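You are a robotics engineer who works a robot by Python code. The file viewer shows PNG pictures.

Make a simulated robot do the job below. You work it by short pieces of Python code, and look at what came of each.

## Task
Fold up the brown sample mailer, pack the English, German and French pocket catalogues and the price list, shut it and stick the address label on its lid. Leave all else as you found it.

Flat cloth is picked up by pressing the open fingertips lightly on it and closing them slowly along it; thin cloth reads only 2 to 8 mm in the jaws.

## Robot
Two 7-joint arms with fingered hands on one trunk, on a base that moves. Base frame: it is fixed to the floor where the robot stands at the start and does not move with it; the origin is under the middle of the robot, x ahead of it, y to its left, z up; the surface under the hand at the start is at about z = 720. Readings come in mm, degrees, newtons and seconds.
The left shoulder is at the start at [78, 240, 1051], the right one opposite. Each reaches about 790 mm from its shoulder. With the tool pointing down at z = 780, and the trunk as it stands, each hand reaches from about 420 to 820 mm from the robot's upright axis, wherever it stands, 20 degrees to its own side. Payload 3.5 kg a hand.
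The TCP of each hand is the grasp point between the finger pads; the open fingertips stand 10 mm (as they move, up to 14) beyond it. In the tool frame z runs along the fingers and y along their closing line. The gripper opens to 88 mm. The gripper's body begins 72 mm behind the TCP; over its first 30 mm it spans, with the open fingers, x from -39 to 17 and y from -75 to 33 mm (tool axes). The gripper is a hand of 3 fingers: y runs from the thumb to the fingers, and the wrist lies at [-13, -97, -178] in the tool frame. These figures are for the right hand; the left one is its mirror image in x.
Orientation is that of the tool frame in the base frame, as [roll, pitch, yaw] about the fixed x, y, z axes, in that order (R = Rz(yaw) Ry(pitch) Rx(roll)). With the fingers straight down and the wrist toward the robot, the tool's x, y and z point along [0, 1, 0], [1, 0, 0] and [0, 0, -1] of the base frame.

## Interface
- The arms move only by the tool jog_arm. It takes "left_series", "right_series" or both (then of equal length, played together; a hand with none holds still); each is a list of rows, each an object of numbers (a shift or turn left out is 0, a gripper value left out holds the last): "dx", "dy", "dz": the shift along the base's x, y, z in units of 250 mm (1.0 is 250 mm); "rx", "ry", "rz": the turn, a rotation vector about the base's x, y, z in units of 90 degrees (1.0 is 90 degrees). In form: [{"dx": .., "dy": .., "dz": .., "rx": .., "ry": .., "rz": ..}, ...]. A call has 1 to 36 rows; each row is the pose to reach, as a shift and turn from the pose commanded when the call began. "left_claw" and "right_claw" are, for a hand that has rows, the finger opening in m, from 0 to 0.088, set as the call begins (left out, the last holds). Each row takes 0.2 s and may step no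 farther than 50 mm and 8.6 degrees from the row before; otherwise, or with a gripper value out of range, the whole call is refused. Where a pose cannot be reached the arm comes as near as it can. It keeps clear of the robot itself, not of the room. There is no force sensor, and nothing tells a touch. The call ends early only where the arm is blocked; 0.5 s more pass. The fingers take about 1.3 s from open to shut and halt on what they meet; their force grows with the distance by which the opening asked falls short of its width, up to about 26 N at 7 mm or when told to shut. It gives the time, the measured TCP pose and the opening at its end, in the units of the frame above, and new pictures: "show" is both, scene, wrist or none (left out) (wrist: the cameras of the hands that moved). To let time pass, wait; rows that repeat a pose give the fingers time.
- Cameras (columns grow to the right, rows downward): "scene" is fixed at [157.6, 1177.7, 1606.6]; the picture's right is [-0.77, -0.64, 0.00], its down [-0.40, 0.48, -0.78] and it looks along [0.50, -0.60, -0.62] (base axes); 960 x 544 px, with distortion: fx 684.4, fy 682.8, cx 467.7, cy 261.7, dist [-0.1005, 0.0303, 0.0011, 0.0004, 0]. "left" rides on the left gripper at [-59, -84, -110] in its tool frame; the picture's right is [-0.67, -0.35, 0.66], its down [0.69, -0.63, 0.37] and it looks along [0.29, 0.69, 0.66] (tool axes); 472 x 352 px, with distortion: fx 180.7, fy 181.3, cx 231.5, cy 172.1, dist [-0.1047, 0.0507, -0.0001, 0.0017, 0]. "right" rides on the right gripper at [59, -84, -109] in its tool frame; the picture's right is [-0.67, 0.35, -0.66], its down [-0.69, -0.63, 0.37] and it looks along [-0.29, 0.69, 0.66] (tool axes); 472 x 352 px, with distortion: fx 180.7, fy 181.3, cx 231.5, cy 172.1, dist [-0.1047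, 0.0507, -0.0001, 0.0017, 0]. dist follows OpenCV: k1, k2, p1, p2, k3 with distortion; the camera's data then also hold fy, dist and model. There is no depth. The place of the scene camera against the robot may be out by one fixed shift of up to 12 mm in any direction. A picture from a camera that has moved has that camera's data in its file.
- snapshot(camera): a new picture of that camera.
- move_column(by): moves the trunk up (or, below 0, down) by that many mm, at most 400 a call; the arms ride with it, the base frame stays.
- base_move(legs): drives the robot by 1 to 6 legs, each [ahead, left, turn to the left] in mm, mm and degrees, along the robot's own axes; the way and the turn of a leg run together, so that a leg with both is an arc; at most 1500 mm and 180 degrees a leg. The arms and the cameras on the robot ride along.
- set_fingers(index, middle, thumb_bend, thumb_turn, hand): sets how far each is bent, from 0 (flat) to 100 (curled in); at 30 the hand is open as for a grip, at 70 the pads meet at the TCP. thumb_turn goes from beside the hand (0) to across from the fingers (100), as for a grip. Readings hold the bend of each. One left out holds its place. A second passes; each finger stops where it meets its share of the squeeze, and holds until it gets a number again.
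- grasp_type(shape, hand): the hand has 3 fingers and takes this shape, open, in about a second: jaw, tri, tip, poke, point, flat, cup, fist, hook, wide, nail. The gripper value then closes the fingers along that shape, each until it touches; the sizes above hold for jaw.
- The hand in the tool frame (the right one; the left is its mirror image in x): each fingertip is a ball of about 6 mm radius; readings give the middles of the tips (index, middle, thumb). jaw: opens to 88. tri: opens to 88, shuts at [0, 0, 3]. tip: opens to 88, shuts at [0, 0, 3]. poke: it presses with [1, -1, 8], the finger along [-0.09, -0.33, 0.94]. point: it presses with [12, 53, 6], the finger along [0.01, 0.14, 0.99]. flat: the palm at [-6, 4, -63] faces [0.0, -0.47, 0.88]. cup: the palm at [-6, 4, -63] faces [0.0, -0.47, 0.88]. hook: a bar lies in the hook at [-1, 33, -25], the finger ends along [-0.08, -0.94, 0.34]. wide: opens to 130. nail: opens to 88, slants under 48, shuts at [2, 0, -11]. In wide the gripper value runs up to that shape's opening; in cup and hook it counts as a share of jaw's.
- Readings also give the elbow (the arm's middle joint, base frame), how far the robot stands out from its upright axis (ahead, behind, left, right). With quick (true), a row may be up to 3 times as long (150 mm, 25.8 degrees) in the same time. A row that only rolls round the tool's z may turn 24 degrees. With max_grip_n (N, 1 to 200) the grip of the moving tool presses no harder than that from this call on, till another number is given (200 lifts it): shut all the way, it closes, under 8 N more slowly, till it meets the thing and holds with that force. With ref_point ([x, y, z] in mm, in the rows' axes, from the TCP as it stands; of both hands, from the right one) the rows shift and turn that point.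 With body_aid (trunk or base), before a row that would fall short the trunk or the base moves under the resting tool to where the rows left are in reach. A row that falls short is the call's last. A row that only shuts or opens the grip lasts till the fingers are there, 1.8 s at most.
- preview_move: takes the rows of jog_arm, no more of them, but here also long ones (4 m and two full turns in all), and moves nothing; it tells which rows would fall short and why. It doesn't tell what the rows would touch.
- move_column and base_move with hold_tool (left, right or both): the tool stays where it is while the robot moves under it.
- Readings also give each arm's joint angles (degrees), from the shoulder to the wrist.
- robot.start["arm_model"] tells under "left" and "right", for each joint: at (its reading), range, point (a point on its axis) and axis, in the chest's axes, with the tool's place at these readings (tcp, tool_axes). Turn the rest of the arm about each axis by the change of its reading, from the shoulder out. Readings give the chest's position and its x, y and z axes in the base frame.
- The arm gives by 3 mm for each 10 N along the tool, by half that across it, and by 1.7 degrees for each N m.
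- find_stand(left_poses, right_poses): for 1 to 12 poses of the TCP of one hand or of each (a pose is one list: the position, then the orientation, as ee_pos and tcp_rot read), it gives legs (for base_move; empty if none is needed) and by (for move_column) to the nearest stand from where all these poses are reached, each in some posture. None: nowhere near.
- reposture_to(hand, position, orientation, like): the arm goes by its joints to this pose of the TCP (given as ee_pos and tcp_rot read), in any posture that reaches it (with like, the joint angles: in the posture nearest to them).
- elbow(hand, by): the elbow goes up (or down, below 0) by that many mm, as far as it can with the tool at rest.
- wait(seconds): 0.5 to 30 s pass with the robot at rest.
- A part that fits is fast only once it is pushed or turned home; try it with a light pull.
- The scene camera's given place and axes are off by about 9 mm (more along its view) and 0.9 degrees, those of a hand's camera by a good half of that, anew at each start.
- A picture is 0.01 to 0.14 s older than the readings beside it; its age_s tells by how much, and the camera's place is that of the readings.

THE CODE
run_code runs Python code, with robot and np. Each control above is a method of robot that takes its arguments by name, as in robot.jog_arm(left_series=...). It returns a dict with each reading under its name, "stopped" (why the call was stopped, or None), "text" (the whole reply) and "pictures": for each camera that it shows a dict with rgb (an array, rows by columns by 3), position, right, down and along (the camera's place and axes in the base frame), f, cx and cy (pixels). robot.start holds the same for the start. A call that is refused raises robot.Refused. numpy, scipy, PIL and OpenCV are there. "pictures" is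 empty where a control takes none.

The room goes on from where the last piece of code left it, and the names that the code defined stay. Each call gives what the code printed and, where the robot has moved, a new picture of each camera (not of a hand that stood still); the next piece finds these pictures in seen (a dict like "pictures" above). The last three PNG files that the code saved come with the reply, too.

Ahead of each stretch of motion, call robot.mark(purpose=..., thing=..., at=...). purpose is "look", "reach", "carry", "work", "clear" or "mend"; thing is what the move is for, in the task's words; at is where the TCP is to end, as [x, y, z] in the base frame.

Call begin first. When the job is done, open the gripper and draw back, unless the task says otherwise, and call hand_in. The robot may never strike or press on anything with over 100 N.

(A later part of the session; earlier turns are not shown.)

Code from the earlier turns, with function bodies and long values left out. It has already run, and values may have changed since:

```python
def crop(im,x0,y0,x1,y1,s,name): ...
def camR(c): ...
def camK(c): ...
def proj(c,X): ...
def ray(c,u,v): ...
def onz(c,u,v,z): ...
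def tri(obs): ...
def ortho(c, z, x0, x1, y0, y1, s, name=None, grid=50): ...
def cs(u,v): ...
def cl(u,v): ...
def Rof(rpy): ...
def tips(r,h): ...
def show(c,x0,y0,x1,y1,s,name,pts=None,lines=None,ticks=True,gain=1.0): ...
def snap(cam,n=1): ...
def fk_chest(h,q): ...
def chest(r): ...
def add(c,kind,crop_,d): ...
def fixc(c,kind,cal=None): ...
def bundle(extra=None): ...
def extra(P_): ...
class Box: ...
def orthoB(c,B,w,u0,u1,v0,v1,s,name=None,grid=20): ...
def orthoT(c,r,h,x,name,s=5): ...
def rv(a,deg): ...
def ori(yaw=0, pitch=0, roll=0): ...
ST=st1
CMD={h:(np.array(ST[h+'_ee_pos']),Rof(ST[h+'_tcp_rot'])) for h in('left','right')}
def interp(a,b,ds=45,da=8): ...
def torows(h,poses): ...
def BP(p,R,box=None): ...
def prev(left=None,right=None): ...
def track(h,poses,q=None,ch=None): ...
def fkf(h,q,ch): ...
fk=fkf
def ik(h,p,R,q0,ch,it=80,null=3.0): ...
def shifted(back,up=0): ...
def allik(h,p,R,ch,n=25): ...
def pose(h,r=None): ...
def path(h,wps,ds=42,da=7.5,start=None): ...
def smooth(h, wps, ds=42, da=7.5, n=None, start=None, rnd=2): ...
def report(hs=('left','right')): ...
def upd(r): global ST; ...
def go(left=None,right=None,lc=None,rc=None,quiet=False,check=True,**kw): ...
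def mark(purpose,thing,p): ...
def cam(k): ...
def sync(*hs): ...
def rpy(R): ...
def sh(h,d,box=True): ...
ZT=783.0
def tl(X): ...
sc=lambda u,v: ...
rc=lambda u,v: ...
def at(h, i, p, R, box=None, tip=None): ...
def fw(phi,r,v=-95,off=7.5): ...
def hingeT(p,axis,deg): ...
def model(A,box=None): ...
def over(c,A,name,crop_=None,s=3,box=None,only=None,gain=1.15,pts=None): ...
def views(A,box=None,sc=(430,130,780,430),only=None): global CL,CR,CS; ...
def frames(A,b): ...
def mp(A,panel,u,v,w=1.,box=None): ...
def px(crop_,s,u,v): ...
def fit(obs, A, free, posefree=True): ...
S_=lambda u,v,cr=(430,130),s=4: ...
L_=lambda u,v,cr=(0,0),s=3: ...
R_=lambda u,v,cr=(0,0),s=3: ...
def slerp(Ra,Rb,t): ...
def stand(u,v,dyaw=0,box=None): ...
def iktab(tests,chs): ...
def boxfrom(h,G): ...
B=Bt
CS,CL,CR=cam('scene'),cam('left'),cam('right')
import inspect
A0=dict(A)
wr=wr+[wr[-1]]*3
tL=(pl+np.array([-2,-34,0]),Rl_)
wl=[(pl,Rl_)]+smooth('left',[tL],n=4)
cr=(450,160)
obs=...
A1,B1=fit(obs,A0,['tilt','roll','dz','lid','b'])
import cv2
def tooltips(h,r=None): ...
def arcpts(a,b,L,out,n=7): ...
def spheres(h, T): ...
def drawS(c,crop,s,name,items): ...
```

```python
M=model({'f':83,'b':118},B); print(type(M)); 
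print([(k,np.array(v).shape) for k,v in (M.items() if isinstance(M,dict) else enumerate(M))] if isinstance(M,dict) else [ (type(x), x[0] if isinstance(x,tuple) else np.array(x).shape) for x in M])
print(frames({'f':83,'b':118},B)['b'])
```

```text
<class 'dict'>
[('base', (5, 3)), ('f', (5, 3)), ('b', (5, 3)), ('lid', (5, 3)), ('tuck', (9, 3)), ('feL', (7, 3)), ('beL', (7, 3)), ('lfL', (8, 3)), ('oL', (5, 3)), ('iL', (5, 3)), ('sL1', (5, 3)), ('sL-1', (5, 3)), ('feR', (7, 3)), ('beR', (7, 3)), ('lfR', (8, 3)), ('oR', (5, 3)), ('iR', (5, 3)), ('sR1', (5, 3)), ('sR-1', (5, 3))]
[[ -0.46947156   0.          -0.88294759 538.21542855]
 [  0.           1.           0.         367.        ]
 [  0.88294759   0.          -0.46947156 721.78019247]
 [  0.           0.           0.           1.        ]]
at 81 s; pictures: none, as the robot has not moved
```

```python
_sp=spheres
def spheres(h,T):
    S=_sp(h,T); m=np.array([1,1,1.]) if h=='right' else np.array([-1,1,1.])
    return [(n,(np.array([61,-91,-120.])*m if n=='cam' else q),(17 if n=='cam' else r)) for n,q,r in S]
def polyd(P,X):
    P=np.array(P,float); 
    n=np.zeros(3)
    for i in range(len(P)-1): n+=np.cross(P[i]-P[0],P[i+1]-P[0])
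    n/=np.linalg.norm(n)
    X=np.atleast_2d(X); dn=(X-P[0])@n; Xp=X-np.outer(dn,n)
    ins=np.ones(len(X),bool); de=np.full(len(X),1e9)
    for i in range(len(P)-1):
        a,b=P[i],P[i+1]; e=b-a; L=e@e
        if L<1e-6: continue
        ins&=(np.cross(e,Xp-a)@n>=-1e-6)
        t=np.clip((X-a)@e/L,0,1); de=np.minimum(de,np.linalg.norm(X-a-np.outer(t,e),axis=1))
    return np.where(ins,np.abs(dn),de)
def clear(h,ps,T,A_,box,skip=(),top=4,table=True,M=None):
    p,R=ps; S=spheres(h,T); X=np.array([p+R@q for n,q,r in S]); rr=np.array([r for n,q,r in S])
    M=M or model(A_,box); out=[]
    for k,P in M.items():
        if k[0]=='s' or k in skip: continue
        d=polyd(P,X)-rr-1; i=d.argmin(); out.append((round(float(d[i]),1),k,S[i][0]))
    if table:
        d=np.where(X[:,0]>391-rr,X[:,2]-ZT-rr,99); i=d.argmin(); out.append((round(float(d[i]),1),'table',S[i][0]))
    return sorted(out)[:top]
TJ={'right':np.array([[5,49,2],[-9,50,3],[0,-50,1.]])}; TJ['left']=TJ['right']*[-1,1,1]
B2=Box(437,360.5,-3.8,ZT)
Ah={'f':83,'b':118,'feL':-10,'feR':-10}
Mh=model(Ah,B2)
for yaw in (90,75,60):
  for roll in (-20,-25,-30):
    for u in (0,10,20):
        ps=BP((u,20,10),ori(yaw,0,roll),B2)
        print(yaw,roll,u,clear('right',ps,TJ['right'],Ah,B2,skip=('base',),table=False,top=3,M=Mh))
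```

```text
90 -20 0 [(-25.2, 'tuck', 'wrist'), (-23.6, 'lid', 'wrist'), (-11.9, 'lfR', 'wrist')]
90 -20 10 [(-34.0, 'tuck', 'wrist'), (-33.5, 'lid', 'wrist'), (-18.6, 'lfR', 'wrist')]
90 -20 20 [(-42.8, 'lid', 'wrist'), (-42.6, 'tuck', 'wrist'), (-22.9, 'lfR', 'wrist')]
90 -25 0 [(-9.8, 'tuck', 'wrist'), (-8.2, 'lid', 'wrist'), (0.1, 'lfR', 'wrist')]
90 -25 10 [(-18.7, 'tuck', 'wrist'), (-18.0, 'lid', 'wrist'), (-8.3, 'lfR', 'wrist')]
90 -25 20 [(-27.5, 'tuck', 'wrist'), (-27.4, 'lid', 'wrist'), (-15.9, 'lfR', 'wrist')]
90 -30 0 [(5.7, 'tuck', 'wrist'), (7.1, 'lid', 'wrist'), (13.5, 'lfR', 'wrist')]
90 -30 10 [(-3.1, 'tuck', 'wrist'), (-2.5, 'lid', 'wrist'), (4.4, 'lfR', 'wrist')]
90 -30 20 [(-12.0, 'tuck', 'wrist'), (-11.9, 'lid', 'wrist'), (-4.2, 'lfR', 'wrist')]
75 -20 0 [(-4.5, 'tuck', 'wrist'), (-0.2, 'lid', 'wrist'), (16.3, 'lfR', 'wrist')]
75 -20 10 [(-13.3, 'tuck', 'wrist'), (-10.2, 'lid', 'wrist'), (8.7, 'lfR', 'wrist')]
75 -20 20 [(-22.1, 'tuck', 'wrist'), (-20.2, 'lid', 'wrist'), (2.0, 'lfR', 'wrist')]
75 -25 0 [(10.4, 'tuck', 'wrist'), (14.4, 'lid', 'wrist'), (19.3, 'f', 'palm')]
75 -25 10 [(1.6, 'tuck', 'wrist'), (4.5, 'lid', 'wrist'), (17.8, 'b', 'mid3')]
75 -25 20 [(-7.2, 'tuck', 'wrist'), (-5.3, 'lid', 'wrist'), (9.0, 'b', 'mid3')]
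75 -30 0 [(11.2, 'f', 'palm'), (25.5, 'tuck', 'wrist'), (29.0, 'lid', 'wrist')]
75 -30 10 [(16.7, 'tuck', 'wrist'), (17.2, 'f', 'flange'), (19.2, 'lid', 'wrist')]
75 -30 20 [(7.9, 'tuck', 'wrist'), (9.5, 'lid', 'wrist'), (12.0, 'b', 'mid4')]
60 -20 0 [(11.9, 'tuck', 'wrist'), (12.3, 'b', 'mid3'), (12.5, 'lid', 'mid2')]
60 -20 10 [(3.1, 'tuck', 'wrist'), (3.5, 'b', 'mid3'), (3.6, 'lid', 'mid2')]
60 -20 20 [(-5.8, 'tuck', 'wrist'), (-5.3, 'b', 'mid3'), (-4.4, 'lid', 'mid2')]
60 -25 0 [(15.2, 'b', 'mid3'), (15.3, 'lid', 'mid3'), (17.9, 'f', 'palm')]
60 -25 10 [(6.4, 'b', 'mid3'), (7.2, 'lid', 'mid2'), (16.7, 'tuck', 'wrist')]
60 -25 20 [(-2.4, 'b', 'mid3'), (-1.4, 'lid', 'mid2'), (7.8, 'tuck', 'wrist')]
60 -30 0 [(10.4, 'f', 'palm'), (17.6, 'b', 'mid4'), (18.3, 'lid', 'mid3')]
60 -30 10 [(8.8, 'b', 'mid4'), (10.4, 'lid', 'mid3'), (14.4, 'f', 'flange')]
60 -30 20 [(-0.0, 'b', 'mid4'), (2.1, 'lid', 'mid2'), (18.6, 'f', 'flange')]
at 81 s; pictures: none, as the robot has not moved
```

```python
B2=Box(434.7,360.5,-3.8,ZT)
class TB:
    def __init__(s,box,th):
        Rt=rv([0,1,0],-th); e=np.array([391,0,ZT*1.]); s.R=Rt@box.R; s.o=e+Rt@(box.o-e)
    def W(s,p): return s.o+s.R@np.array(p,float)
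    def L(s,p): return s.R.T@(np.array(p,float)-s.o)
def modelT(A_,box,th):
    Rt=rv([0,1,0],-th); e=np.array([391,0,ZT*1.])
    return {k:(np.array(P)-e)@Rt.T+e for k,P in model(A_,box).items()}
TL=np.array([[-9.5,81.3,-21.3],[10,88.7,-16],[0.3,-71.7,-13.1]])
def bw(b,r,v=90,off=7.2):
    b=np.radians(b); return np.array([71+r*np.cos(b)+off*np.sin(b), v, 1+r*np.sin(b)-off*np.cos(b)])
def tipat(pw,R,t): return (pw-R@t,R)
def Lp(th,b,r,o,v=90,off=7.2,box=None):
    box=box or B2
    return tipat(TB(box,th).W(bw(b,r,v,off)), box.R@ori(*o), TL[0])
Af={'f':84,'feL':-10,'feR':-10}
plan=[(20.6,0,62,(-92,12,-40)),(15,16,62,(-92,12,-38)),(10,31,62,(-92,12,-35)),(5,46,62,(-92,12,-30)),(0,62,62,(-92,10,-25)),(0,80,62,(-92,8,-18)),(0,100,62,(-92,5,-10)),(0,118,62,(-92,2,-5)),(0,132,59,(-92,0,-3)),(0,143,56,(-92,-3,0))]
for th,b,r,o in plan:
    ps=Lp(th,b,r,o); M=modelT(dict(Af,b=b),B2,th)
    print(th,b,B.L(ps[0]).round(),clear('left',ps,TL,None,B2,M=M,top=5))
print(prev(left=[Lp(*x) for x in plan]))
pl=pose('left')
w1=smooth('left',[Lp(*plan[0])])
M=modelT(dict(Af,b=0),B2,20.6)
for ps in w1: print(B.L(ps[0]+ps[1]@TL[0]).round(),clear('left',ps,TL,None,B2,M=M,top=4))
```

```text
20.6 0 [122. 151.  23.] [(-7.6, 'lfL', 'idx4'), (-3.2, 'b', 'idx6'), (-3.2, 'lid', 'idx6'), (1.3, 'beL', 'idx5'), (15.6, 'table', 'th7')]
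15 16 [123. 151.  22.] [(-7.8, 'lfL', 'idx2'), (-2.2, 'b', 'idx6'), (-2.2, 'lid', 'idx6'), (2.5, 'beL', 'idx5'), (14.5, 'table', 'th7')]
10 31 [122. 151.  21.] [(-4.5, 'lfL', 'idx2'), (-1.3, 'lid', 'idx6'), (-1.2, 'b', 'idx6'), (3.5, 'beL', 'idx5'), (12.9, 'table', 'th7')]
5 46 [119. 151.  18.] [(-2.1, 'lfL', 'idx2'), (-0.6, 'b', 'idx6'), (-0.6, 'lid', 'idx6'), (4.3, 'beL', 'idx5'), (9.7, 'table', 'th7')]
0 62 [115. 153.  17.] [(0.2, 'b', 'idx7'), (0.2, 'lid', 'idx6'), (0.3, 'lfL', 'idx5'), (5.6, 'beL', 'idx5'), (10.8, 'table', 'th7')]
0 80 [103. 155.  27.] [(0.2, 'b', 'idx7'), (1.8, 'lid', 'idx6'), (2.2, 'lfL', 'idx6'), (6.9, 'beL', 'idx6'), (23.8, 'table', 'th7')]
0 100 [ 87. 157.  34.] [(0.2, 'b', 'idx7'), (3.4, 'lid', 'idx7'), (4.0, 'lfL', 'idx6'), (8.3, 'beL', 'idx6'), (34.4, 'table', 'th7')]
0 118 [ 71. 159.  34.] [(0.2, 'b', 'idx7'), (3.4, 'lid', 'idx7'), (5.9, 'lfL', 'idx6'), (9.8, 'beL', 'idx6'), (36.8, 'iL', 'th7')]
0 132 [ 61. 161.  28.] [(0.2, 'b', 'idx7'), (5.7, 'lid', 'idx7'), (8.5, 'lfL', 'idx6'), (11.0, 'beL', 'idx6'), (33.0, 'iL', 'th7')]
0 143 [ 56. 162.  23.] [(0.2, 'b', 'idx7'), (8.3, 'lid', 'idx7'), (11.2, 'lfL', 'idx6'), (11.5, 'beL', 'idx7'), (26.8, 'base', 'mid7')]
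left hand would fall short: row 1, 2, 3, 4, 5 (row 1: the arm is stretched; short by 24.0 mm and 23.0 degrees; another posture of the arm reaches the last pose; with body_aid the robot looks for a place from which the rows are in reach)
left fingertips at the last pose, as now bent (base frame): [[471.0, 450.0, 823.0], [488.0, 440.0, 817.0], [496.0, 600.0, 823.0]]
[153.  82.  19.] [(5.6, 'table', 'th7'), (10.8, 'lfL', 'idx1'), (12.2, 'beL', 'palm'), (22.8, 'b', 'idx3')]
[148.  80.  27.] [(5.6, 'lfL', 'idx2'), (8.0, 'table', 'th7'), (13.1, 'beL', 'idx1'), (17.9, 'b', 'idx4')]
[144.  79.  34.] [(0.6, 'lfL', 'idx2'), (10.0, 'table', 'th7'), (12.0, 'beL', 'idx3'), (12.9, 'b', 'idx4')]
[140.  78.  41.] [(-3.6, 'lfL', 'idx2'), (8.6, 'b', 'idx5'), (9.2, 'beL', 'idx4'), (9.6, 'lid', 'idx5')]
[136.  76.  48.] [(-7.0, 'lfL', 'idx2'), (3.4, 'b', 'idx5'), (4.2, 'lid', 'idx5'), (5.0, 'beL', 'idx5')]
[133.  75.  55.] [(-8.1, 'lfL', 'idx3'), (-0.4, 'b', 'idx5'), (-0.2, 'lid', 'idx5'), (2.0, 'beL', 'idx5')]
[131.  74.  58.] [(-7.6, 'lfL', 'idx4'), (-3.2, 'b', 'idx6'), (-3.2, 'lid', 'idx6'), (1.3, 'beL', 'idx5')]
at 81 s; pictures: scene
```

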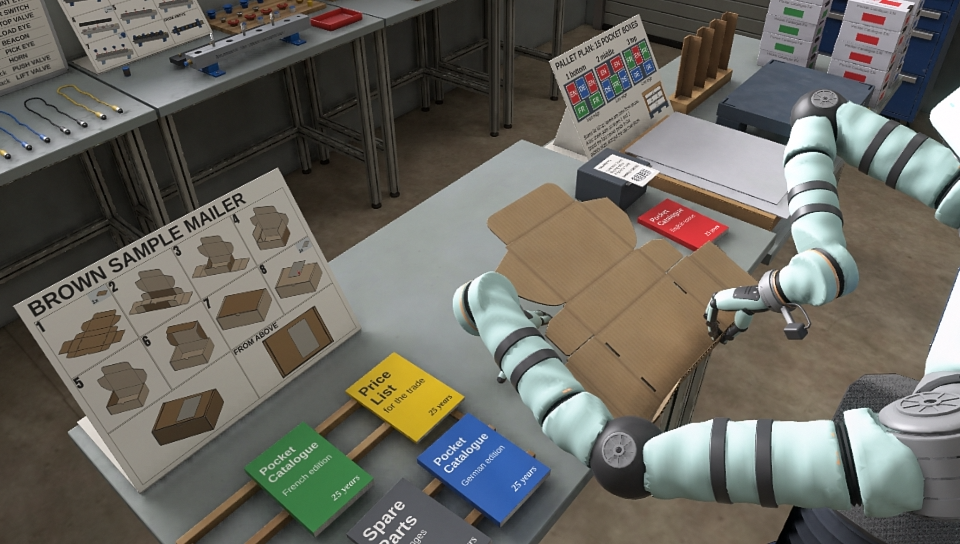

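```python
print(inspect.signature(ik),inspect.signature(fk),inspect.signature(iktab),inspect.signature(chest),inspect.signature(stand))
print(ST.keys())
q0=ST['left_joints'] if 'left_joints' in ST else None
print({k:ST[k] for k in ST if k not in ('pictures','text')})
```

```text
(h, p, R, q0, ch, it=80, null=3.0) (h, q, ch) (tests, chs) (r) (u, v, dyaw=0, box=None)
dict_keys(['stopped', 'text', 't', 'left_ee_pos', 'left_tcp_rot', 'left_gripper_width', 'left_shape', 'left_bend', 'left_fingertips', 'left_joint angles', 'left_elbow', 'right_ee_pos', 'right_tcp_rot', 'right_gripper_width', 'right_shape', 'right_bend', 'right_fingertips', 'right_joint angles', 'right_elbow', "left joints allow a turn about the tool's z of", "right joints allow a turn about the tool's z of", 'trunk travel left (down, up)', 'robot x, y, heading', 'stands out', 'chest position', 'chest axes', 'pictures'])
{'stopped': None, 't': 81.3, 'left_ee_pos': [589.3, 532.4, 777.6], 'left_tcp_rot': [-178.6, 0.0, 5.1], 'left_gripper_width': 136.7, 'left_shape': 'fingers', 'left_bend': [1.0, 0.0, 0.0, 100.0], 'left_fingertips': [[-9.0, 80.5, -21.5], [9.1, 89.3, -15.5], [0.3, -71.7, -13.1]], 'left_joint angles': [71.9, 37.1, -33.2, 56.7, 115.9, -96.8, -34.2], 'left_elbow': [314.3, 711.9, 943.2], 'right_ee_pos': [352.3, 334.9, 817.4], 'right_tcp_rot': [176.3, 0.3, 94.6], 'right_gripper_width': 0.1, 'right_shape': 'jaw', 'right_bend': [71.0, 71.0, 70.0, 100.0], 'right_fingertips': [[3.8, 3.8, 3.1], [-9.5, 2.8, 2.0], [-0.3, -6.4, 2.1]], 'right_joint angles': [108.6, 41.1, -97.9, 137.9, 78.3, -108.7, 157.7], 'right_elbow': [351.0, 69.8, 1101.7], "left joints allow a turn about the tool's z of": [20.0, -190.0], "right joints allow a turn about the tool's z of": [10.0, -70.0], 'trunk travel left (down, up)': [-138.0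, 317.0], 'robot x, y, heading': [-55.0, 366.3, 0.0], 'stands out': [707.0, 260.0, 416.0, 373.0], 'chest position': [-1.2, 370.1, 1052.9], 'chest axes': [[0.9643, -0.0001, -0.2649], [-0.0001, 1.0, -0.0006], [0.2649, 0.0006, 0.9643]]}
at 81 s; pictures: none, as the robot has not moved
```

```python
ch=chest(ST); ql=np.array(ST['left_joint angles'])
print(ik('left',*pose('left'),ql,ch))
for th,b in [(20.6,0),(0,62)]:
  M=modelT(dict(Af,b=b),B2,th)
  for yaw in (-70,-80,-90):
    for roll in (0,-10,-20,-30):
        ps=Lp(th,b,58,(yaw,14,roll),v=93); r=ik('left',*ps,ql,ch)
        print(th,yaw,roll,np.round(r[0]),np.round(r[1:],1) if len(r)>1 else '',clear('left',ps,TL,None,B2,M=M,top=4))
```

```text
(array([  69.83806157,   32.89002782,  -24.01717567,   55.9229979 ,  110.35812442, -102.99121864,  -32.62993523]), np.float64(0.08327660643289764), array([[  34.96304   ,  542.79675   , 1043.68705   ],
       [  56.28447222,  606.30178234, 1050.74363554],
       [ 129.44947515,  638.48366848, 1008.64090046],
       [ 316.84690866,  695.84930556,  925.77199365],
       [ 412.24680538,  685.9544621 ,  922.59133219],
       [ 593.61815704,  625.58418064,  957.7514123 ],
       [ 596.51407019,  593.6982515 ,  912.9970024 ]]))
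Traceback (most recent call last):
  File "code70", line 8, in <module>
    print(th,yaw,roll,np.round(r[0]),np.round(r[1:],1) if len(r)>1 else '',clear('left',ps,TL,None,B2,M=M,top=4))
                                     ~~~~~~~~^^^^^^^^^
ValueError: setting an array element with a sequence. The requested array has an inhomogeneous shape after 1 dimensions. The detected shape was (2,) + inhomogeneous part.
at 81 s; pictures: none, as the robot has not moved
```

```python
for th,b in [(20.6,0),(0,62)]:
  M=modelT(dict(Af,b=b),B2,th)
  for yaw in (-70,-80,-90):
    for roll in (0,-10,-20,-30):
        ps=Lp(th,b,58,(yaw,14,roll),v=93); r=ik('left',*ps,ql,ch)
        print(th,yaw,roll,np.round(r[0]),round(r[1],1),clear('left',ps,TL,None,B2,M=M,top=4))
```

```text
20.6 -70 0 [ 55.  41. -20.  82. 112. -85. -24.] 0.1 [(-6.9, 'b', 'idx6'), (-3.9, 'lfL', 'mid4'), (-0.7, 'beL', 'idx6'), (3.5, 'lid', 'idx6')]
20.6 -70 -10 [ 57.  38. -18.  75. 118. -93. -18.] 0.1 [(-7.1, 'b', 'idx6'), (-2.8, 'lfL', 'mid4'), (-1.9, 'beL', 'idx5'), (2.5, 'lid', 'idx6')]
20.6 -70 -20 [  59.   35.  -16.   68.  124. -102.  -12.] 0.1 [(-6.3, 'b', 'idx6'), (-3.4, 'beL', 'idx5'), (0.6, 'lfL', 'mid4'), (1.7, 'lid', 'idx6')]
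20.6 -70 -30 [  61.   33.  -14.   61.  130. -110.   -5.] 0.1 [(-5.3, 'b', 'idx6'), (-5.3, 'beL', 'idx5'), (1.3, 'lid', 'idx6'), (2.3, 'lfL', 'idx5')]
20.6 -80 0 [ 60.  36. -17.  69. 119. -98. -33.] 0.1 [(-7.4, 'lfL', 'mid4'), (-7.3, 'b', 'idx6'), (-1.6, 'beL', 'idx5'), (1.9, 'lid', 'mid5')]
20.6 -80 -10 [  64.   33.  -16.   61.  124. -107.  -26.] 0.1 [(-6.7, 'b', 'idx6'), (-3.8, 'lfL', 'mid3'), (-2.9, 'beL', 'idx5'), (1.3, 'lid', 'idx6')]
20.6 -80 -20 [  67.   30.  -14.   51.  129. -117.  -18.] 0.1 [(-5.8, 'b', 'idx6'), (-4.4, 'beL', 'idx5'), (-1.8, 'lfL', 'mid3'), (0.5, 'lid', 'idx6')]
20.6 -80 -30 [  71.   27.   -9.   40.  132. -128.  -10.] 0.2 [(-6.3, 'beL', 'idx5'), (-4.8, 'b', 'idx6'), (-0.7, 'lfL', 'idx5'), (0.1, 'lid', 'idx6')]
20.6 -90 0 [  68.   30.  -13.   53.  123. -112.  -40.] 0.1 [(-6.9, 'b', 'idx6'), (-6.3, 'lfL', 'mid3'), (-2.6, 'beL', 'idx5'), (0.1, 'lid', 'mid5')]
20.6 -90 -10 [  73.   26.   -9.   41.  124. -124.  -32.] 0.1 [(-6.2, 'b', 'idx6'), (-6.1, 'lfL', 'mid3'), (-3.8, 'beL', 'idx5'), (0.1, 'lid', 'idx6')]
20.6 -90 -20 [  83.   18.   26.   20.   98. -140.  -28.] 0.2 [(-5.3, 'b', 'idx6'), (-5.2, 'beL', 'idx5'), (-4.0, 'lfL', 'mid2'), (-0.7, 'lid', 'idx6')]
20.6 -90 -30 [  88.   20.   51.    8.   69. -139.  -28.] 16.3 [(-6.0, 'b', 'idx5'), (-5.1, 'beL', 'idx5'), (-3.8, 'lfL', 'idx4'), (-1.0, 'lid', 'idx6')]
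0 -70 0 [ 52.  42. -21.  86. 111. -82. -24.] 0.1 [(-5.5, 'b', 'idx6'), (-4.3, 'beL', 'idx5'), (-4.1, 'iL', 'th7'), (-2.1, 'table', 'th7')]
0 -70 -10 [ 54.  40. -19.  79. 118. -91. -18.] 0.1 [(-5.8, 'b', 'idx5'), (-5.3, 'beL', 'idx5'), (-5.2, 'iL', 'th7'), (-3.3, 'lfL', 'idx5')]
0 -70 -20 [ 56.  37. -18.  73. 125. -99. -12.] 0.1 [(-4.8, 'b', 'idx5'), (-4.8, 'beL', 'idx5'), (-4.8, 'iL', 'th7'), (-3.8, 'lfL', 'idx4')]
0 -70 -30 [  58.   35.  -16.   66.  131. -107.   -5.] 0.1 [(-3.2, 'beL', 'idx5'), (-3.0, 'iL', 'th7'), (-3.0, 'lfL', 'idx4'), (-2.8, 'b', 'idx5')]
0 -80 0 [ 57.  38. -18.  73. 119. -95. -32.] 0.1 [(-6.1, 'b', 'idx5'), (-4.9, 'beL', 'idx5'), (-3.9, 'lfL', 'idx5'), (-2.1, 'table', 'th7')]
0 -80 -10 [  60.   36.  -18.   66.  125. -104.  -25.] 0.1 [(-5.7, 'lfL', 'idx4'), (-5.2, 'b', 'idx5'), (-3.9, 'beL', 'idx5'), (-3.2, 'table', 'th7')]
0 -80 -20 [  63.   33.  -17.   58.  131. -113.  -18.] 0.1 [(-4.9, 'lfL', 'idx4'), (-3.0, 'b', 'idx5'), (-2.8, 'table', 'th7'), (-2.2, 'beL', 'idx5')]
0 -80 -30 [  67.   30.  -15.   48.  137. -123.  -10.] 0.2 [(-3.0, 'iL', 'th7'), (-1.8, 'lfL', 'idx4'), (-1.0, 'table', 'th7'), (-0.8, 'b', 'idx5')]
0 -90 0 [  64.   33.  -17.   59.  125. -109.  -39.] 0.1 [(-6.9, 'lfL', 'idx4'), (-5.1, 'b', 'idx5'), (-3.4, 'beL', 'idx5'), (-2.1, 'table', 'th7')]
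0 -90 -10 [  69.   30.  -16.   49.  129. -119.  -31.] 0.1 [(-5.3, 'lfL', 'idx3'), (-3.2, 'table', 'th7'), (-3.0, 'b', 'idx5'), (-1.5, 'beL', 'idx5')]
0 -90 -20 [  74.   26.  -10.   36.  131. -131.  -23.] 0.2 [(-2.8, 'table', 'th7'), (-2.0, 'lfL', 'idx3'), (-0.7, 'b', 'idx5'), (0.5, 'beL', 'idx5')]
0 -90 -30 [  87.   18.   53.   11.   74. -146.  -23.] 2.0 [(-1.0, 'table', 'th7'), (0.2, 'b', 'idx7'), (1.2, 'lfL', 'idx5'), (1.7, 'lid', 'idx6')]
at 81 s; pictures: none, as the robot has not moved
```

```python
plan=[(20.6,0,59,(-83,12,-18),93,13),(15,16,59,(-83,11,-18),93,13),(10,31,59,(-84,10,-18),93,12.5),(5,46,59,(-85,9,-18),93,12),(0,62,60,(-87,9,-18),93,10.5),(0,80,61,(-90,8,-16),92,8),(0,100,61,(-92,5,-10),92,7.2),(0,118,61,(-92,2,-5),92,7.2),(0,132,58,(-92,0,-3),92,7.2),(0,143,55,(-92,-3,0),92,7.2)]
for x in plan:
    ps=Lp(*x); M=modelT(dict(Af,b=x[1]),B2,x[0])
    print(x[:2],B.L(ps[0]+ps[1]@TL[0]).round(),clear('left',ps,TL,None,B2,M=M,top=5))
print(prev(left=[Lp(*x) for x in plan]))
w1=smooth('left',[Lp(*plan[0])])
M=modelT(dict(Af,b=0),B2,20.6)
for ps in w1: print(B.L(ps[0]+ps[1]@TL[0]).round(),clear('left',ps,TL,None,B2,M=M,top=4))
# right hold
for pit in (0,1,2,3):
    R=ori(72,pit,-27); print(pit,(TJ['right']@R.T).round(1).tolist())
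```

```text
(20.6, 0) [130.  78.  52.] [(-5.6, 'beL', 'idx5'), (-5.0, 'b', 'idx5'), (-1.6, 'lfL', 'idx4'), (2.1, 'lid', 'idx6'), (5.0, 'table', 'th7')]
(15, 16) [131.  78.  51.] [(-4.6, 'lfL', 'idx4'), (-3.9, 'b', 'idx5'), (-3.5, 'beL', 'idx5'), (2.1, 'lid', 'idx6'), (7.0, 'table', 'th7')]
(10, 31) [129.  78.  51.] [(-6.1, 'lfL', 'idx4'), (-2.4, 'b', 'idx5'), (-1.2, 'beL', 'idx5'), (2.0, 'lid', 'idx6'), (9.2, 'table', 'th7')]
(5, 46) [125.  78.  50.] [(-5.8, 'lfL', 'idx3'), (-0.2, 'b', 'idx5'), (1.2, 'beL', 'idx5'), (2.4, 'lid', 'idx6'), (10.3, 'table', 'th7')]
(0, 62) [116.  79.  49.] [(-2.6, 'lfL', 'idx2'), (2.0, 'b', 'idx6'), (2.1, 'lid', 'idx6'), (3.8, 'beL', 'idx5'), (9.6, 'table', 'th7')]
(0, 80) [97. 79. 60.] [(1.0, 'b', 'idx7'), (2.1, 'lid', 'idx6'), (2.3, 'lfL', 'idx6'), (5.5, 'beL', 'idx6'), (22.7, 'table', 'th7')]
(0, 100) [75. 81. 62.] [(0.2, 'b', 'idx7'), (3.6, 'lid', 'idx6'), (3.8, 'lfL', 'idx6'), (6.8, 'beL', 'idx6'), (33.4, 'table', 'th7')]
(0, 118) [56. 82. 58.] [(0.2, 'b', 'idx7'), (4.1, 'lid', 'idx7'), (5.8, 'lfL', 'idx6'), (8.5, 'beL', 'idx6'), (35.9, 'iL', 'th7')]
(0, 132) [45. 83. 49.] [(0.2, 'b', 'idx7'), (6.6, 'lid', 'idx7'), (8.6, 'lfL', 'idx6'), (9.6, 'beL', 'idx7'), (32.2, 'iL', 'th7')]
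(0, 143) [39. 83. 40.] [(0.2, 'b', 'idx7'), (9.2, 'lid', 'idx7'), (9.6, 'beL', 'idx7'), (11.5, 'lfL', 'idx6'), (26.2, 'base', 'mid7')]
every row is in reach
left fingertips at the last pose, as now bent (base frame): [[472.0, 452.0, 822.0], [489.0, 442.0, 817.0], [497.0, 602.0, 823.0]]
[150.  81.  22.] [(4.3, 'table', 'th7'), (9.2, 'beL', 'idx0'), (9.6, 'lfL', 'idx2'), (20.1, 'b', 'idx3')]
[142.  80.  34.] [(3.2, 'lfL', 'idx3'), (4.3, 'beL', 'idx2'), (4.6, 'table', 'th7'), (9.7, 'b', 'idx4')]
[134.  78.  46.] [(-2.3, 'beL', 'idx4'), (-2.2, 'lfL', 'idx4'), (0.2, 'b', 'idx5'), (4.9, 'lid', 'idx5')]
[130.  78.  52.] [(-5.6, 'beL', 'idx5'), (-5.0, 'b', 'idx5'), (-1.6, 'lfL', 'idx4'), (2.1, 'lid', 'idx6')]
0 [[11.8, 47.7, -4.1], [24.4, 44.7, 1.4], [-15.0, -47.7, -0.9]]
1 [[11.4, 47.8, -3.3], [24.0, 44.8, 2.2], [-14.6, -47.8, -1.7]]
2 [[11.0, 48.0, -2.5], [23.6, 45.0, 3.0], [-14.2, -47.9, -2.4]]
3 [[10.7, 48.1, -1.8], [23.3, 45.1, 3.7], [-13.9, -47.9, -3.2]]
at 81 s; pictures: scene
```

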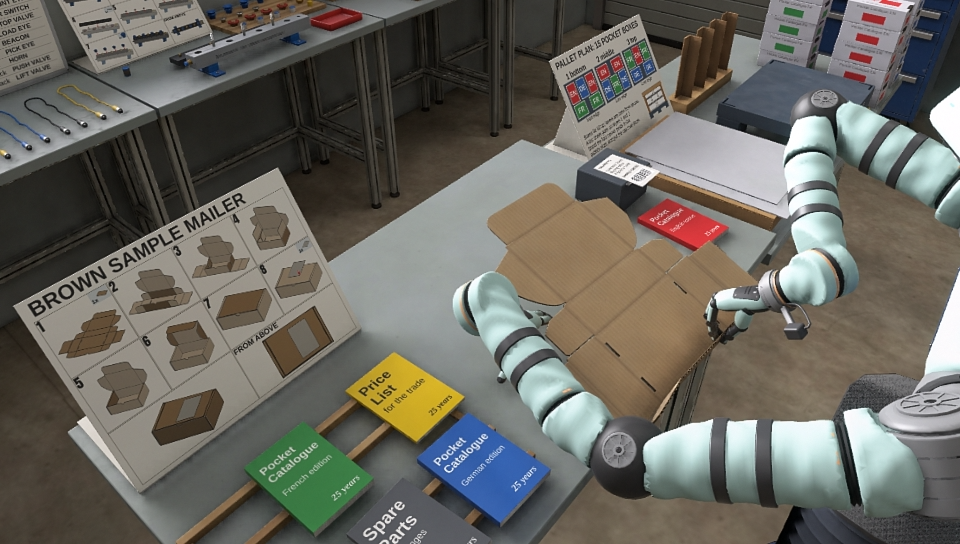

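```python
plan[0]=(20.6,0,59,(-83,10.5,-18),93,16)
w1=smooth('left',[Lp(*plan[0])])
Rh=B2.R@ori(72,2,-27)
def Rp(th,w,u=10,v=22,box=None):
    box=box or B2
    t=TJ['right'][0]; q=ori(72,2,-27)@t
    return tipat(TB(box,th).W((u+q[0],v+q[1],w)),box.R@ori(72,2,-27),t)
p,R=pose('right')
hov=Rp(20.6,22)
wps=[(p+np.array([-2,0,4]),R),(p+np.array([4,2,48]),slerp(R,hov[1],0.08)),(B.W((-40,-8,88)),slerp(R,hov[1],0.6)),(hov[0]+np.array([-8,-3,14]),slerp(R,hov[1],0.95)),hov]
wr=smooth('right',wps)
M=modelT(dict(Af,b=0),B2,20.6)
for ps in wr: print(B.L(ps[0]).round(),clear('right',ps,TJ['right'],None,B2,M=M,top=3))
print(prev(right=wr))
```

```text
[-80. -31.  55.] [(20.2, 'f', 'th6'), (39.4, 'base', 'mid7'), (49.3, 'table', 'mid7')]
[-74. -28.  77.] [(21.9, 'f', 'th7'), (58.9, 'base', 'mid7'), (67.9, 'feR', 'th7')]
[-66. -24.  83.] [(20.7, 'f', 'th7'), (63.3, 'base', 'mid7'), (66.8, 'feR', 'th7')]
[-59. -20.  85.] [(19.9, 'f', 'th7'), (64.3, 'base', 'mid7'), (66.1, 'feR', 'th7')]
[-52. -15.  86.] [(21.3, 'f', 'th7'), (63.6, 'base', 'mid7'), (66.6, 'feR', 'th7')]
[-44. -10.  85.] [(25.6, 'f', 'th7'), (61.4, 'base', 'mid7'), (68.8, 'feR', 'th7')]
[-36.  -5.  82.] [(32.5, 'f', 'th7'), (57.2, 'base', 'mid7'), (69.3, 'b', 'mid7')]
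[-27.   0.  77.] [(41.5, 'f', 'th7'), (50.2, 'base', 'mid7'), (62.2, 'b', 'mid7')]
[-17.   6.  69.] [(39.9, 'base', 'idx7'), (51.2, 'f', 'th7'), (53.1, 'b', 'mid7')]
[-6. 12. 59.] [(27.0, 'base', 'idx7'), (43.2, 'b', 'mid7'), (48.5, 'oL', 'idx7')]
[ 1. 15. 48.] [(14.0, 'base', 'idx7'), (35.3, 'b', 'mid7'), (38.2, 'oL', 'idx7')]
every row is in reach
right fingertips at the last pose, as now bent (base frame): [[434.0, 387.0, 827.0], [444.0, 382.0, 834.0], [433.0, 376.0, 829.0]]
at 81 s; pictures: scene
```

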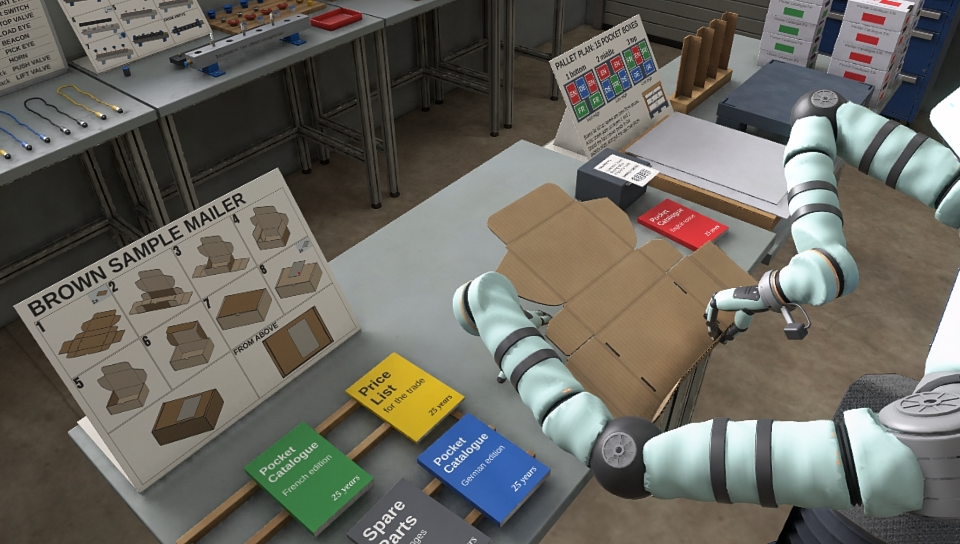

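```python
mark('reach','brown sample mailer (back wall)',w1[-1])
go(left=w1,quiet=True)
report(('left',))
mark('reach','brown sample mailer (hold the base)',wr[-1])
go(right=[CMD['right']]+wr,rc=88,max_grip_n=200,quiet=True)
report()
views(A1,B1,sc=(450,160,850,460))
```

```text
left tcp [124.7 153.8  11. ] err [-0.4  0.3 -1.2] [-0.2 -0.  -0.1] open 135.9 tips [[129.7, 79.2, 45.5], [147.6, 70.0, 38.4], [121.0, 226.6, 10.5]] q [74.0, 34.0, -31.0, 44.0, 138.0, -112.0, -27.0]
left tcp [124.9 153.7  10.5] err [-0.2  0.2 -1.7] [-0.1 -0.1 -0.2] open 137.0 tips [[130.0, 78.0, 46.1], [147.9, 68.5, 37.0], [121.3, 226.5, 10.1]] q [74.0, 34.0, -31.0, 44.0, 138.0, -112.0, -27.0]
right tcp [ 1.6 13.5 48.2] err [ 0.6 -1.3  0.7] [-0.2  0.1  0.2] open 82.5 tips [[16.4, 61.0, 44.8], [28.7, 56.5, 51.0], [-15.7, -32.9, 46.1]] q [105.0, 47.0, -93.0, 123.0, 54.0, -65.0, 62.0]
at 90 s; pictures: scene, right, left, a.png, b.png, c.png
```

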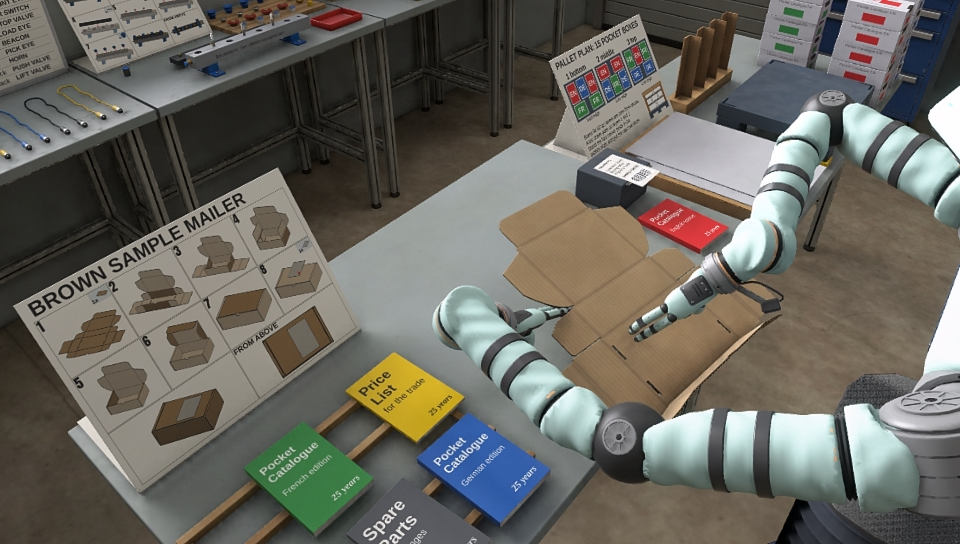

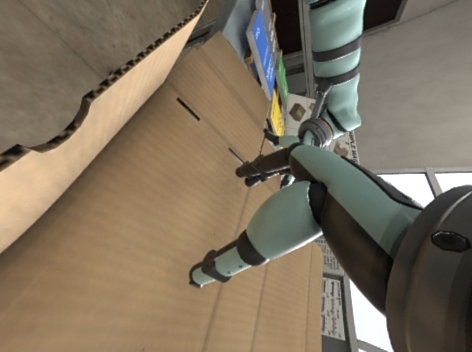

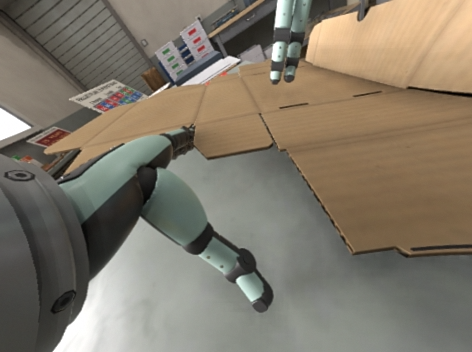

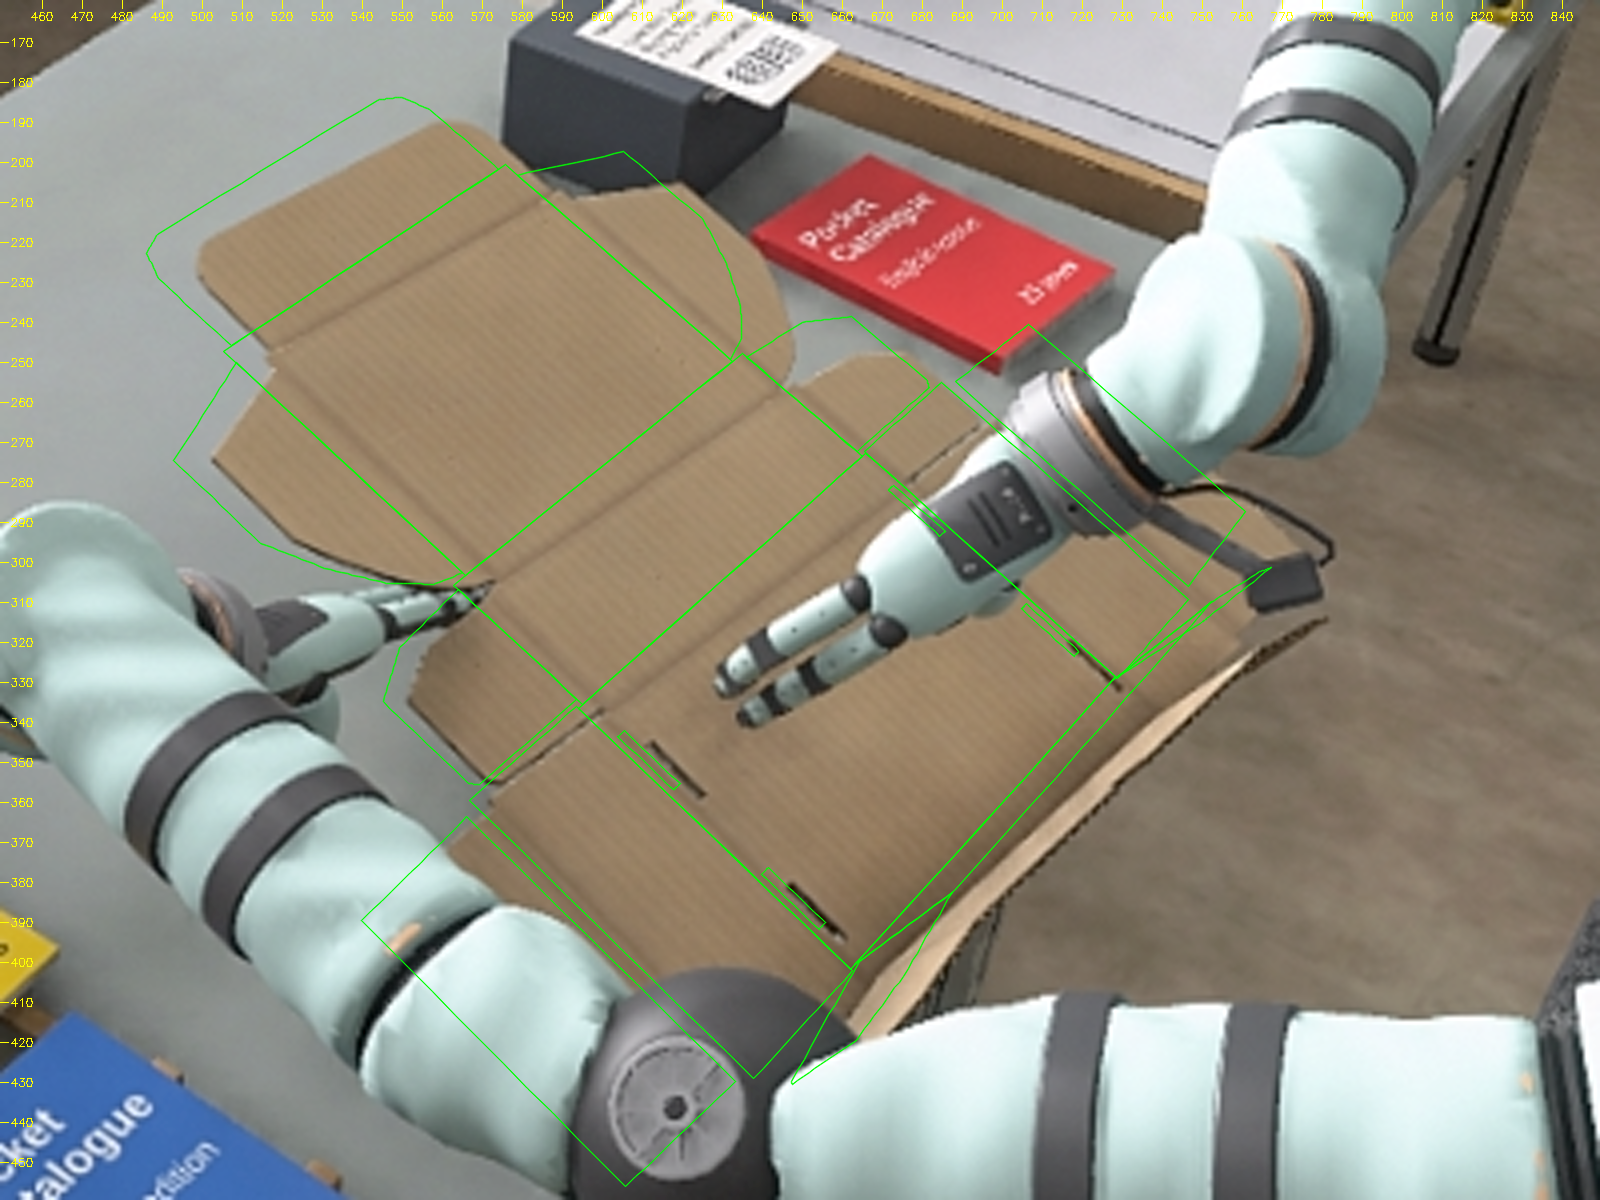

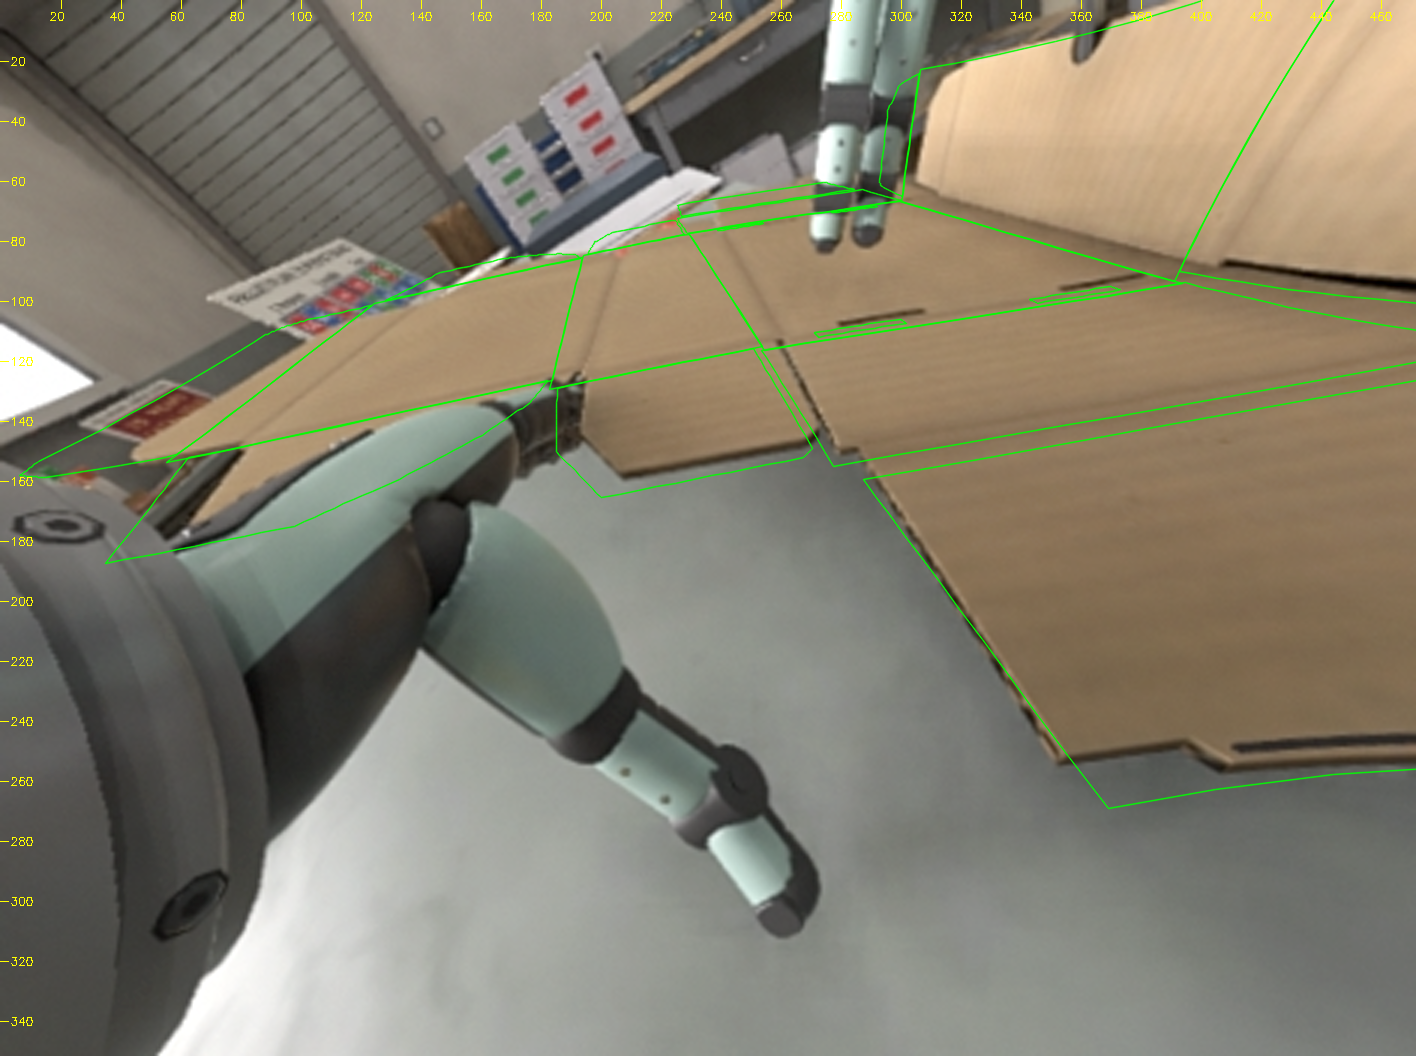

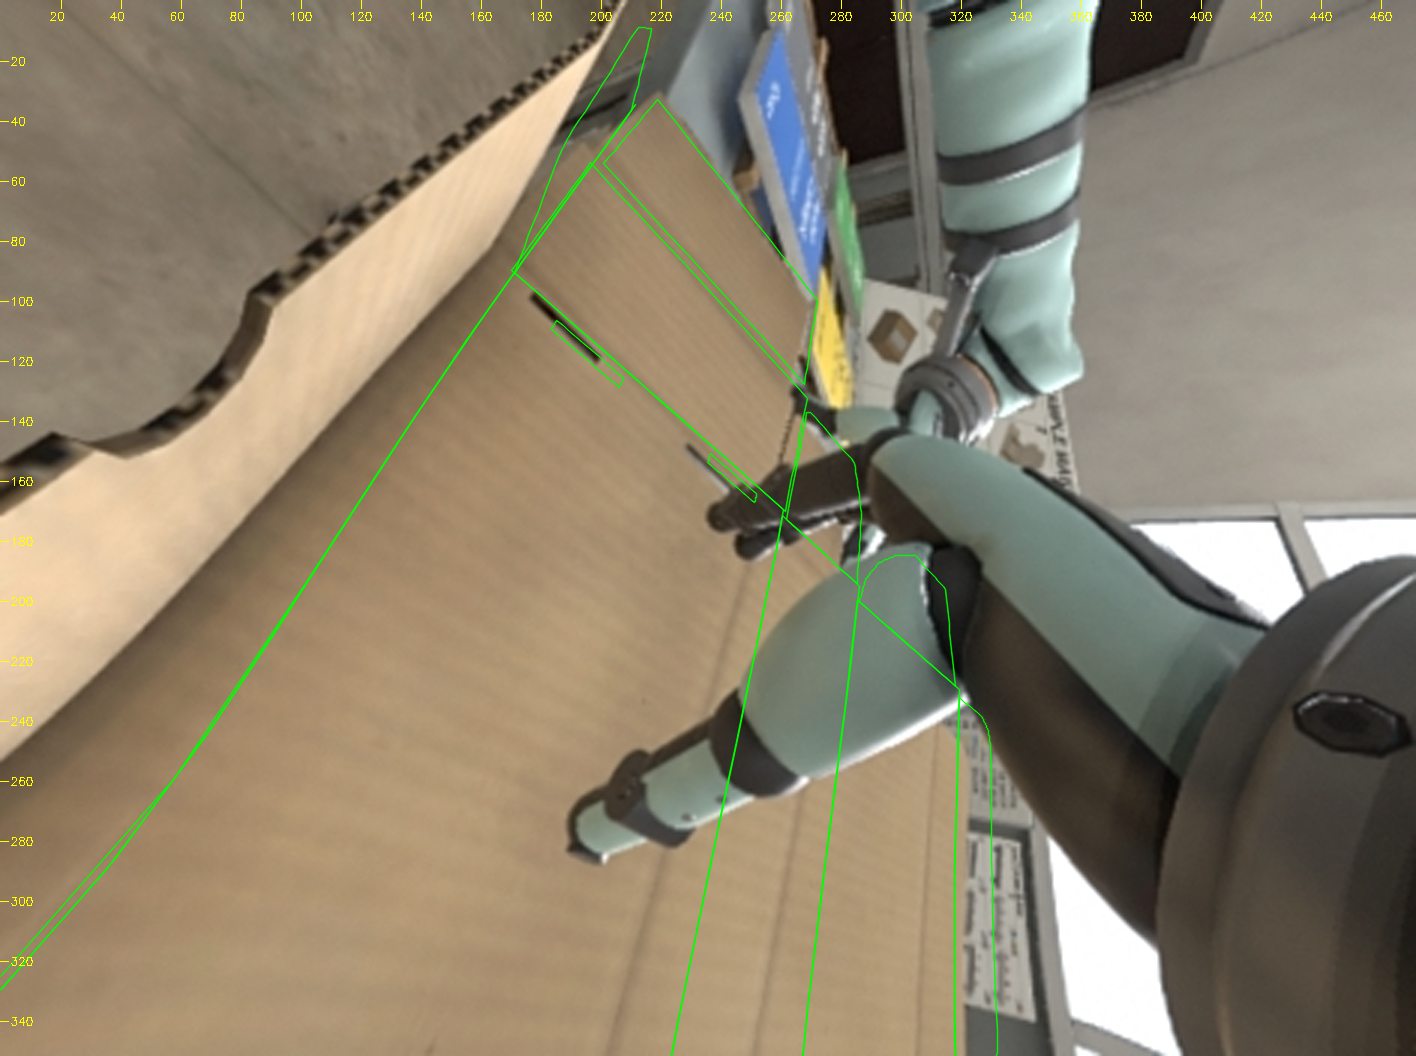

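```python
obs=[(*S_(651,742,cr),'base',(52.5,104)),(*S_(705,797,cr),'base',(23,104)),(*S_(789,883,cr),'base',(-23,104)),(*S_(845,940,cr),'base',(-52.5,104)),
(*S_(1121,688,cr),'base',(-52.5,-104)),(*S_(1070,640,cr),'base',(-23,-104)),
(*L_(839,324),'base',(52.5,104)),(*L_(925,311),'base',(23,104)),(*L_(1060,289),'base',(-23,104)),(*L_(1060,763),'iL',(68,252.5)),
(*R_(531,295),'base',(-52.5,104)),(*R_(598,362),'base',(-23,104)),(*R_(686,445),'base',(23,104)),
(*S_(495,581,cr),'lid',(140.5,101)),(*S_(560,192,cr),'lid',(278.5,-97)),(*S_(269,358,cr),'lid',(278.5,97)),(*S_(790,385,cr),'lid',(140.5,-101)),
(*R_(255,291),'f',(-139.5,10)),(*R_(62,435),'f',(-139.5,-10)),(*R_(560,50),'f',(-139.5,20),(-139.5,107))]
A1,B1=fit(obs,A0,['tilt','roll','dz','lid','b','f'])
for pn,p in [('base',(-71,110)),('base',(-71,-110)),('base',(71,110)),('base',(71,-110)),('base',(0,0)),('b',(140.5,107)),('beL',(135,140)),('lfL',(146,114)),('lfL',(158,130)),('iR',(68,-252)),('iL',(68,252)),('iL',(-68,220)),('iR',(-68,-220))]:
    w=mp(A1,pn,*p,box=B1); print(pn,p,np.round(B.L(w),1))
views(A1,B1,sc=(450,160,850,460))
```

```text
shift [-22.7  -7.   -7.5] pose [410.3 360.  783. ] -7.5 {'tilt': np.float64(-18.9), 'roll': np.float64(-2.5), 'dz': np.float64(38.3), 'lid': np.float64(-2.2), 'b': np.float64(-0.2), 'f': np.float64(80.6)} res [1.  0.9 0.9 0.7 0.4 0.4 0.8 0.9 0.3 1.3 0.7 1.  2.  1.6 0.3 0.9 1.2 1.4 0.2 0.6]
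base (-71, 110) [-71.4 110.3  -6.9]
base (-71, -110) [ -97.1 -108.   -15.9]
base (71, 110) [61.8 92.7 39.2]
base (71, -110) [  36.1 -125.6   30.2]
base (0, 0) [-17.6  -7.6  11.7]
b (140.5, 107) [126.7  81.1  61.4]
beL (135, 140) [125.4 114.6  61. ]
lfL (146, 114) [132.8  87.4  63.3]
lfL (158, 130) [146.  101.8  67.3]
iR (68, -252) [  16.6 -266.1   23.4]
iL (68, 252) [ 75.6 234.   44.1]
iL (-68, 220) [-55.7 219.1  -1.4]
iR (-68, -220) [-107.1 -217.5  -19.4]
at 90 s; pictures: a.png, b.png, c.png
```

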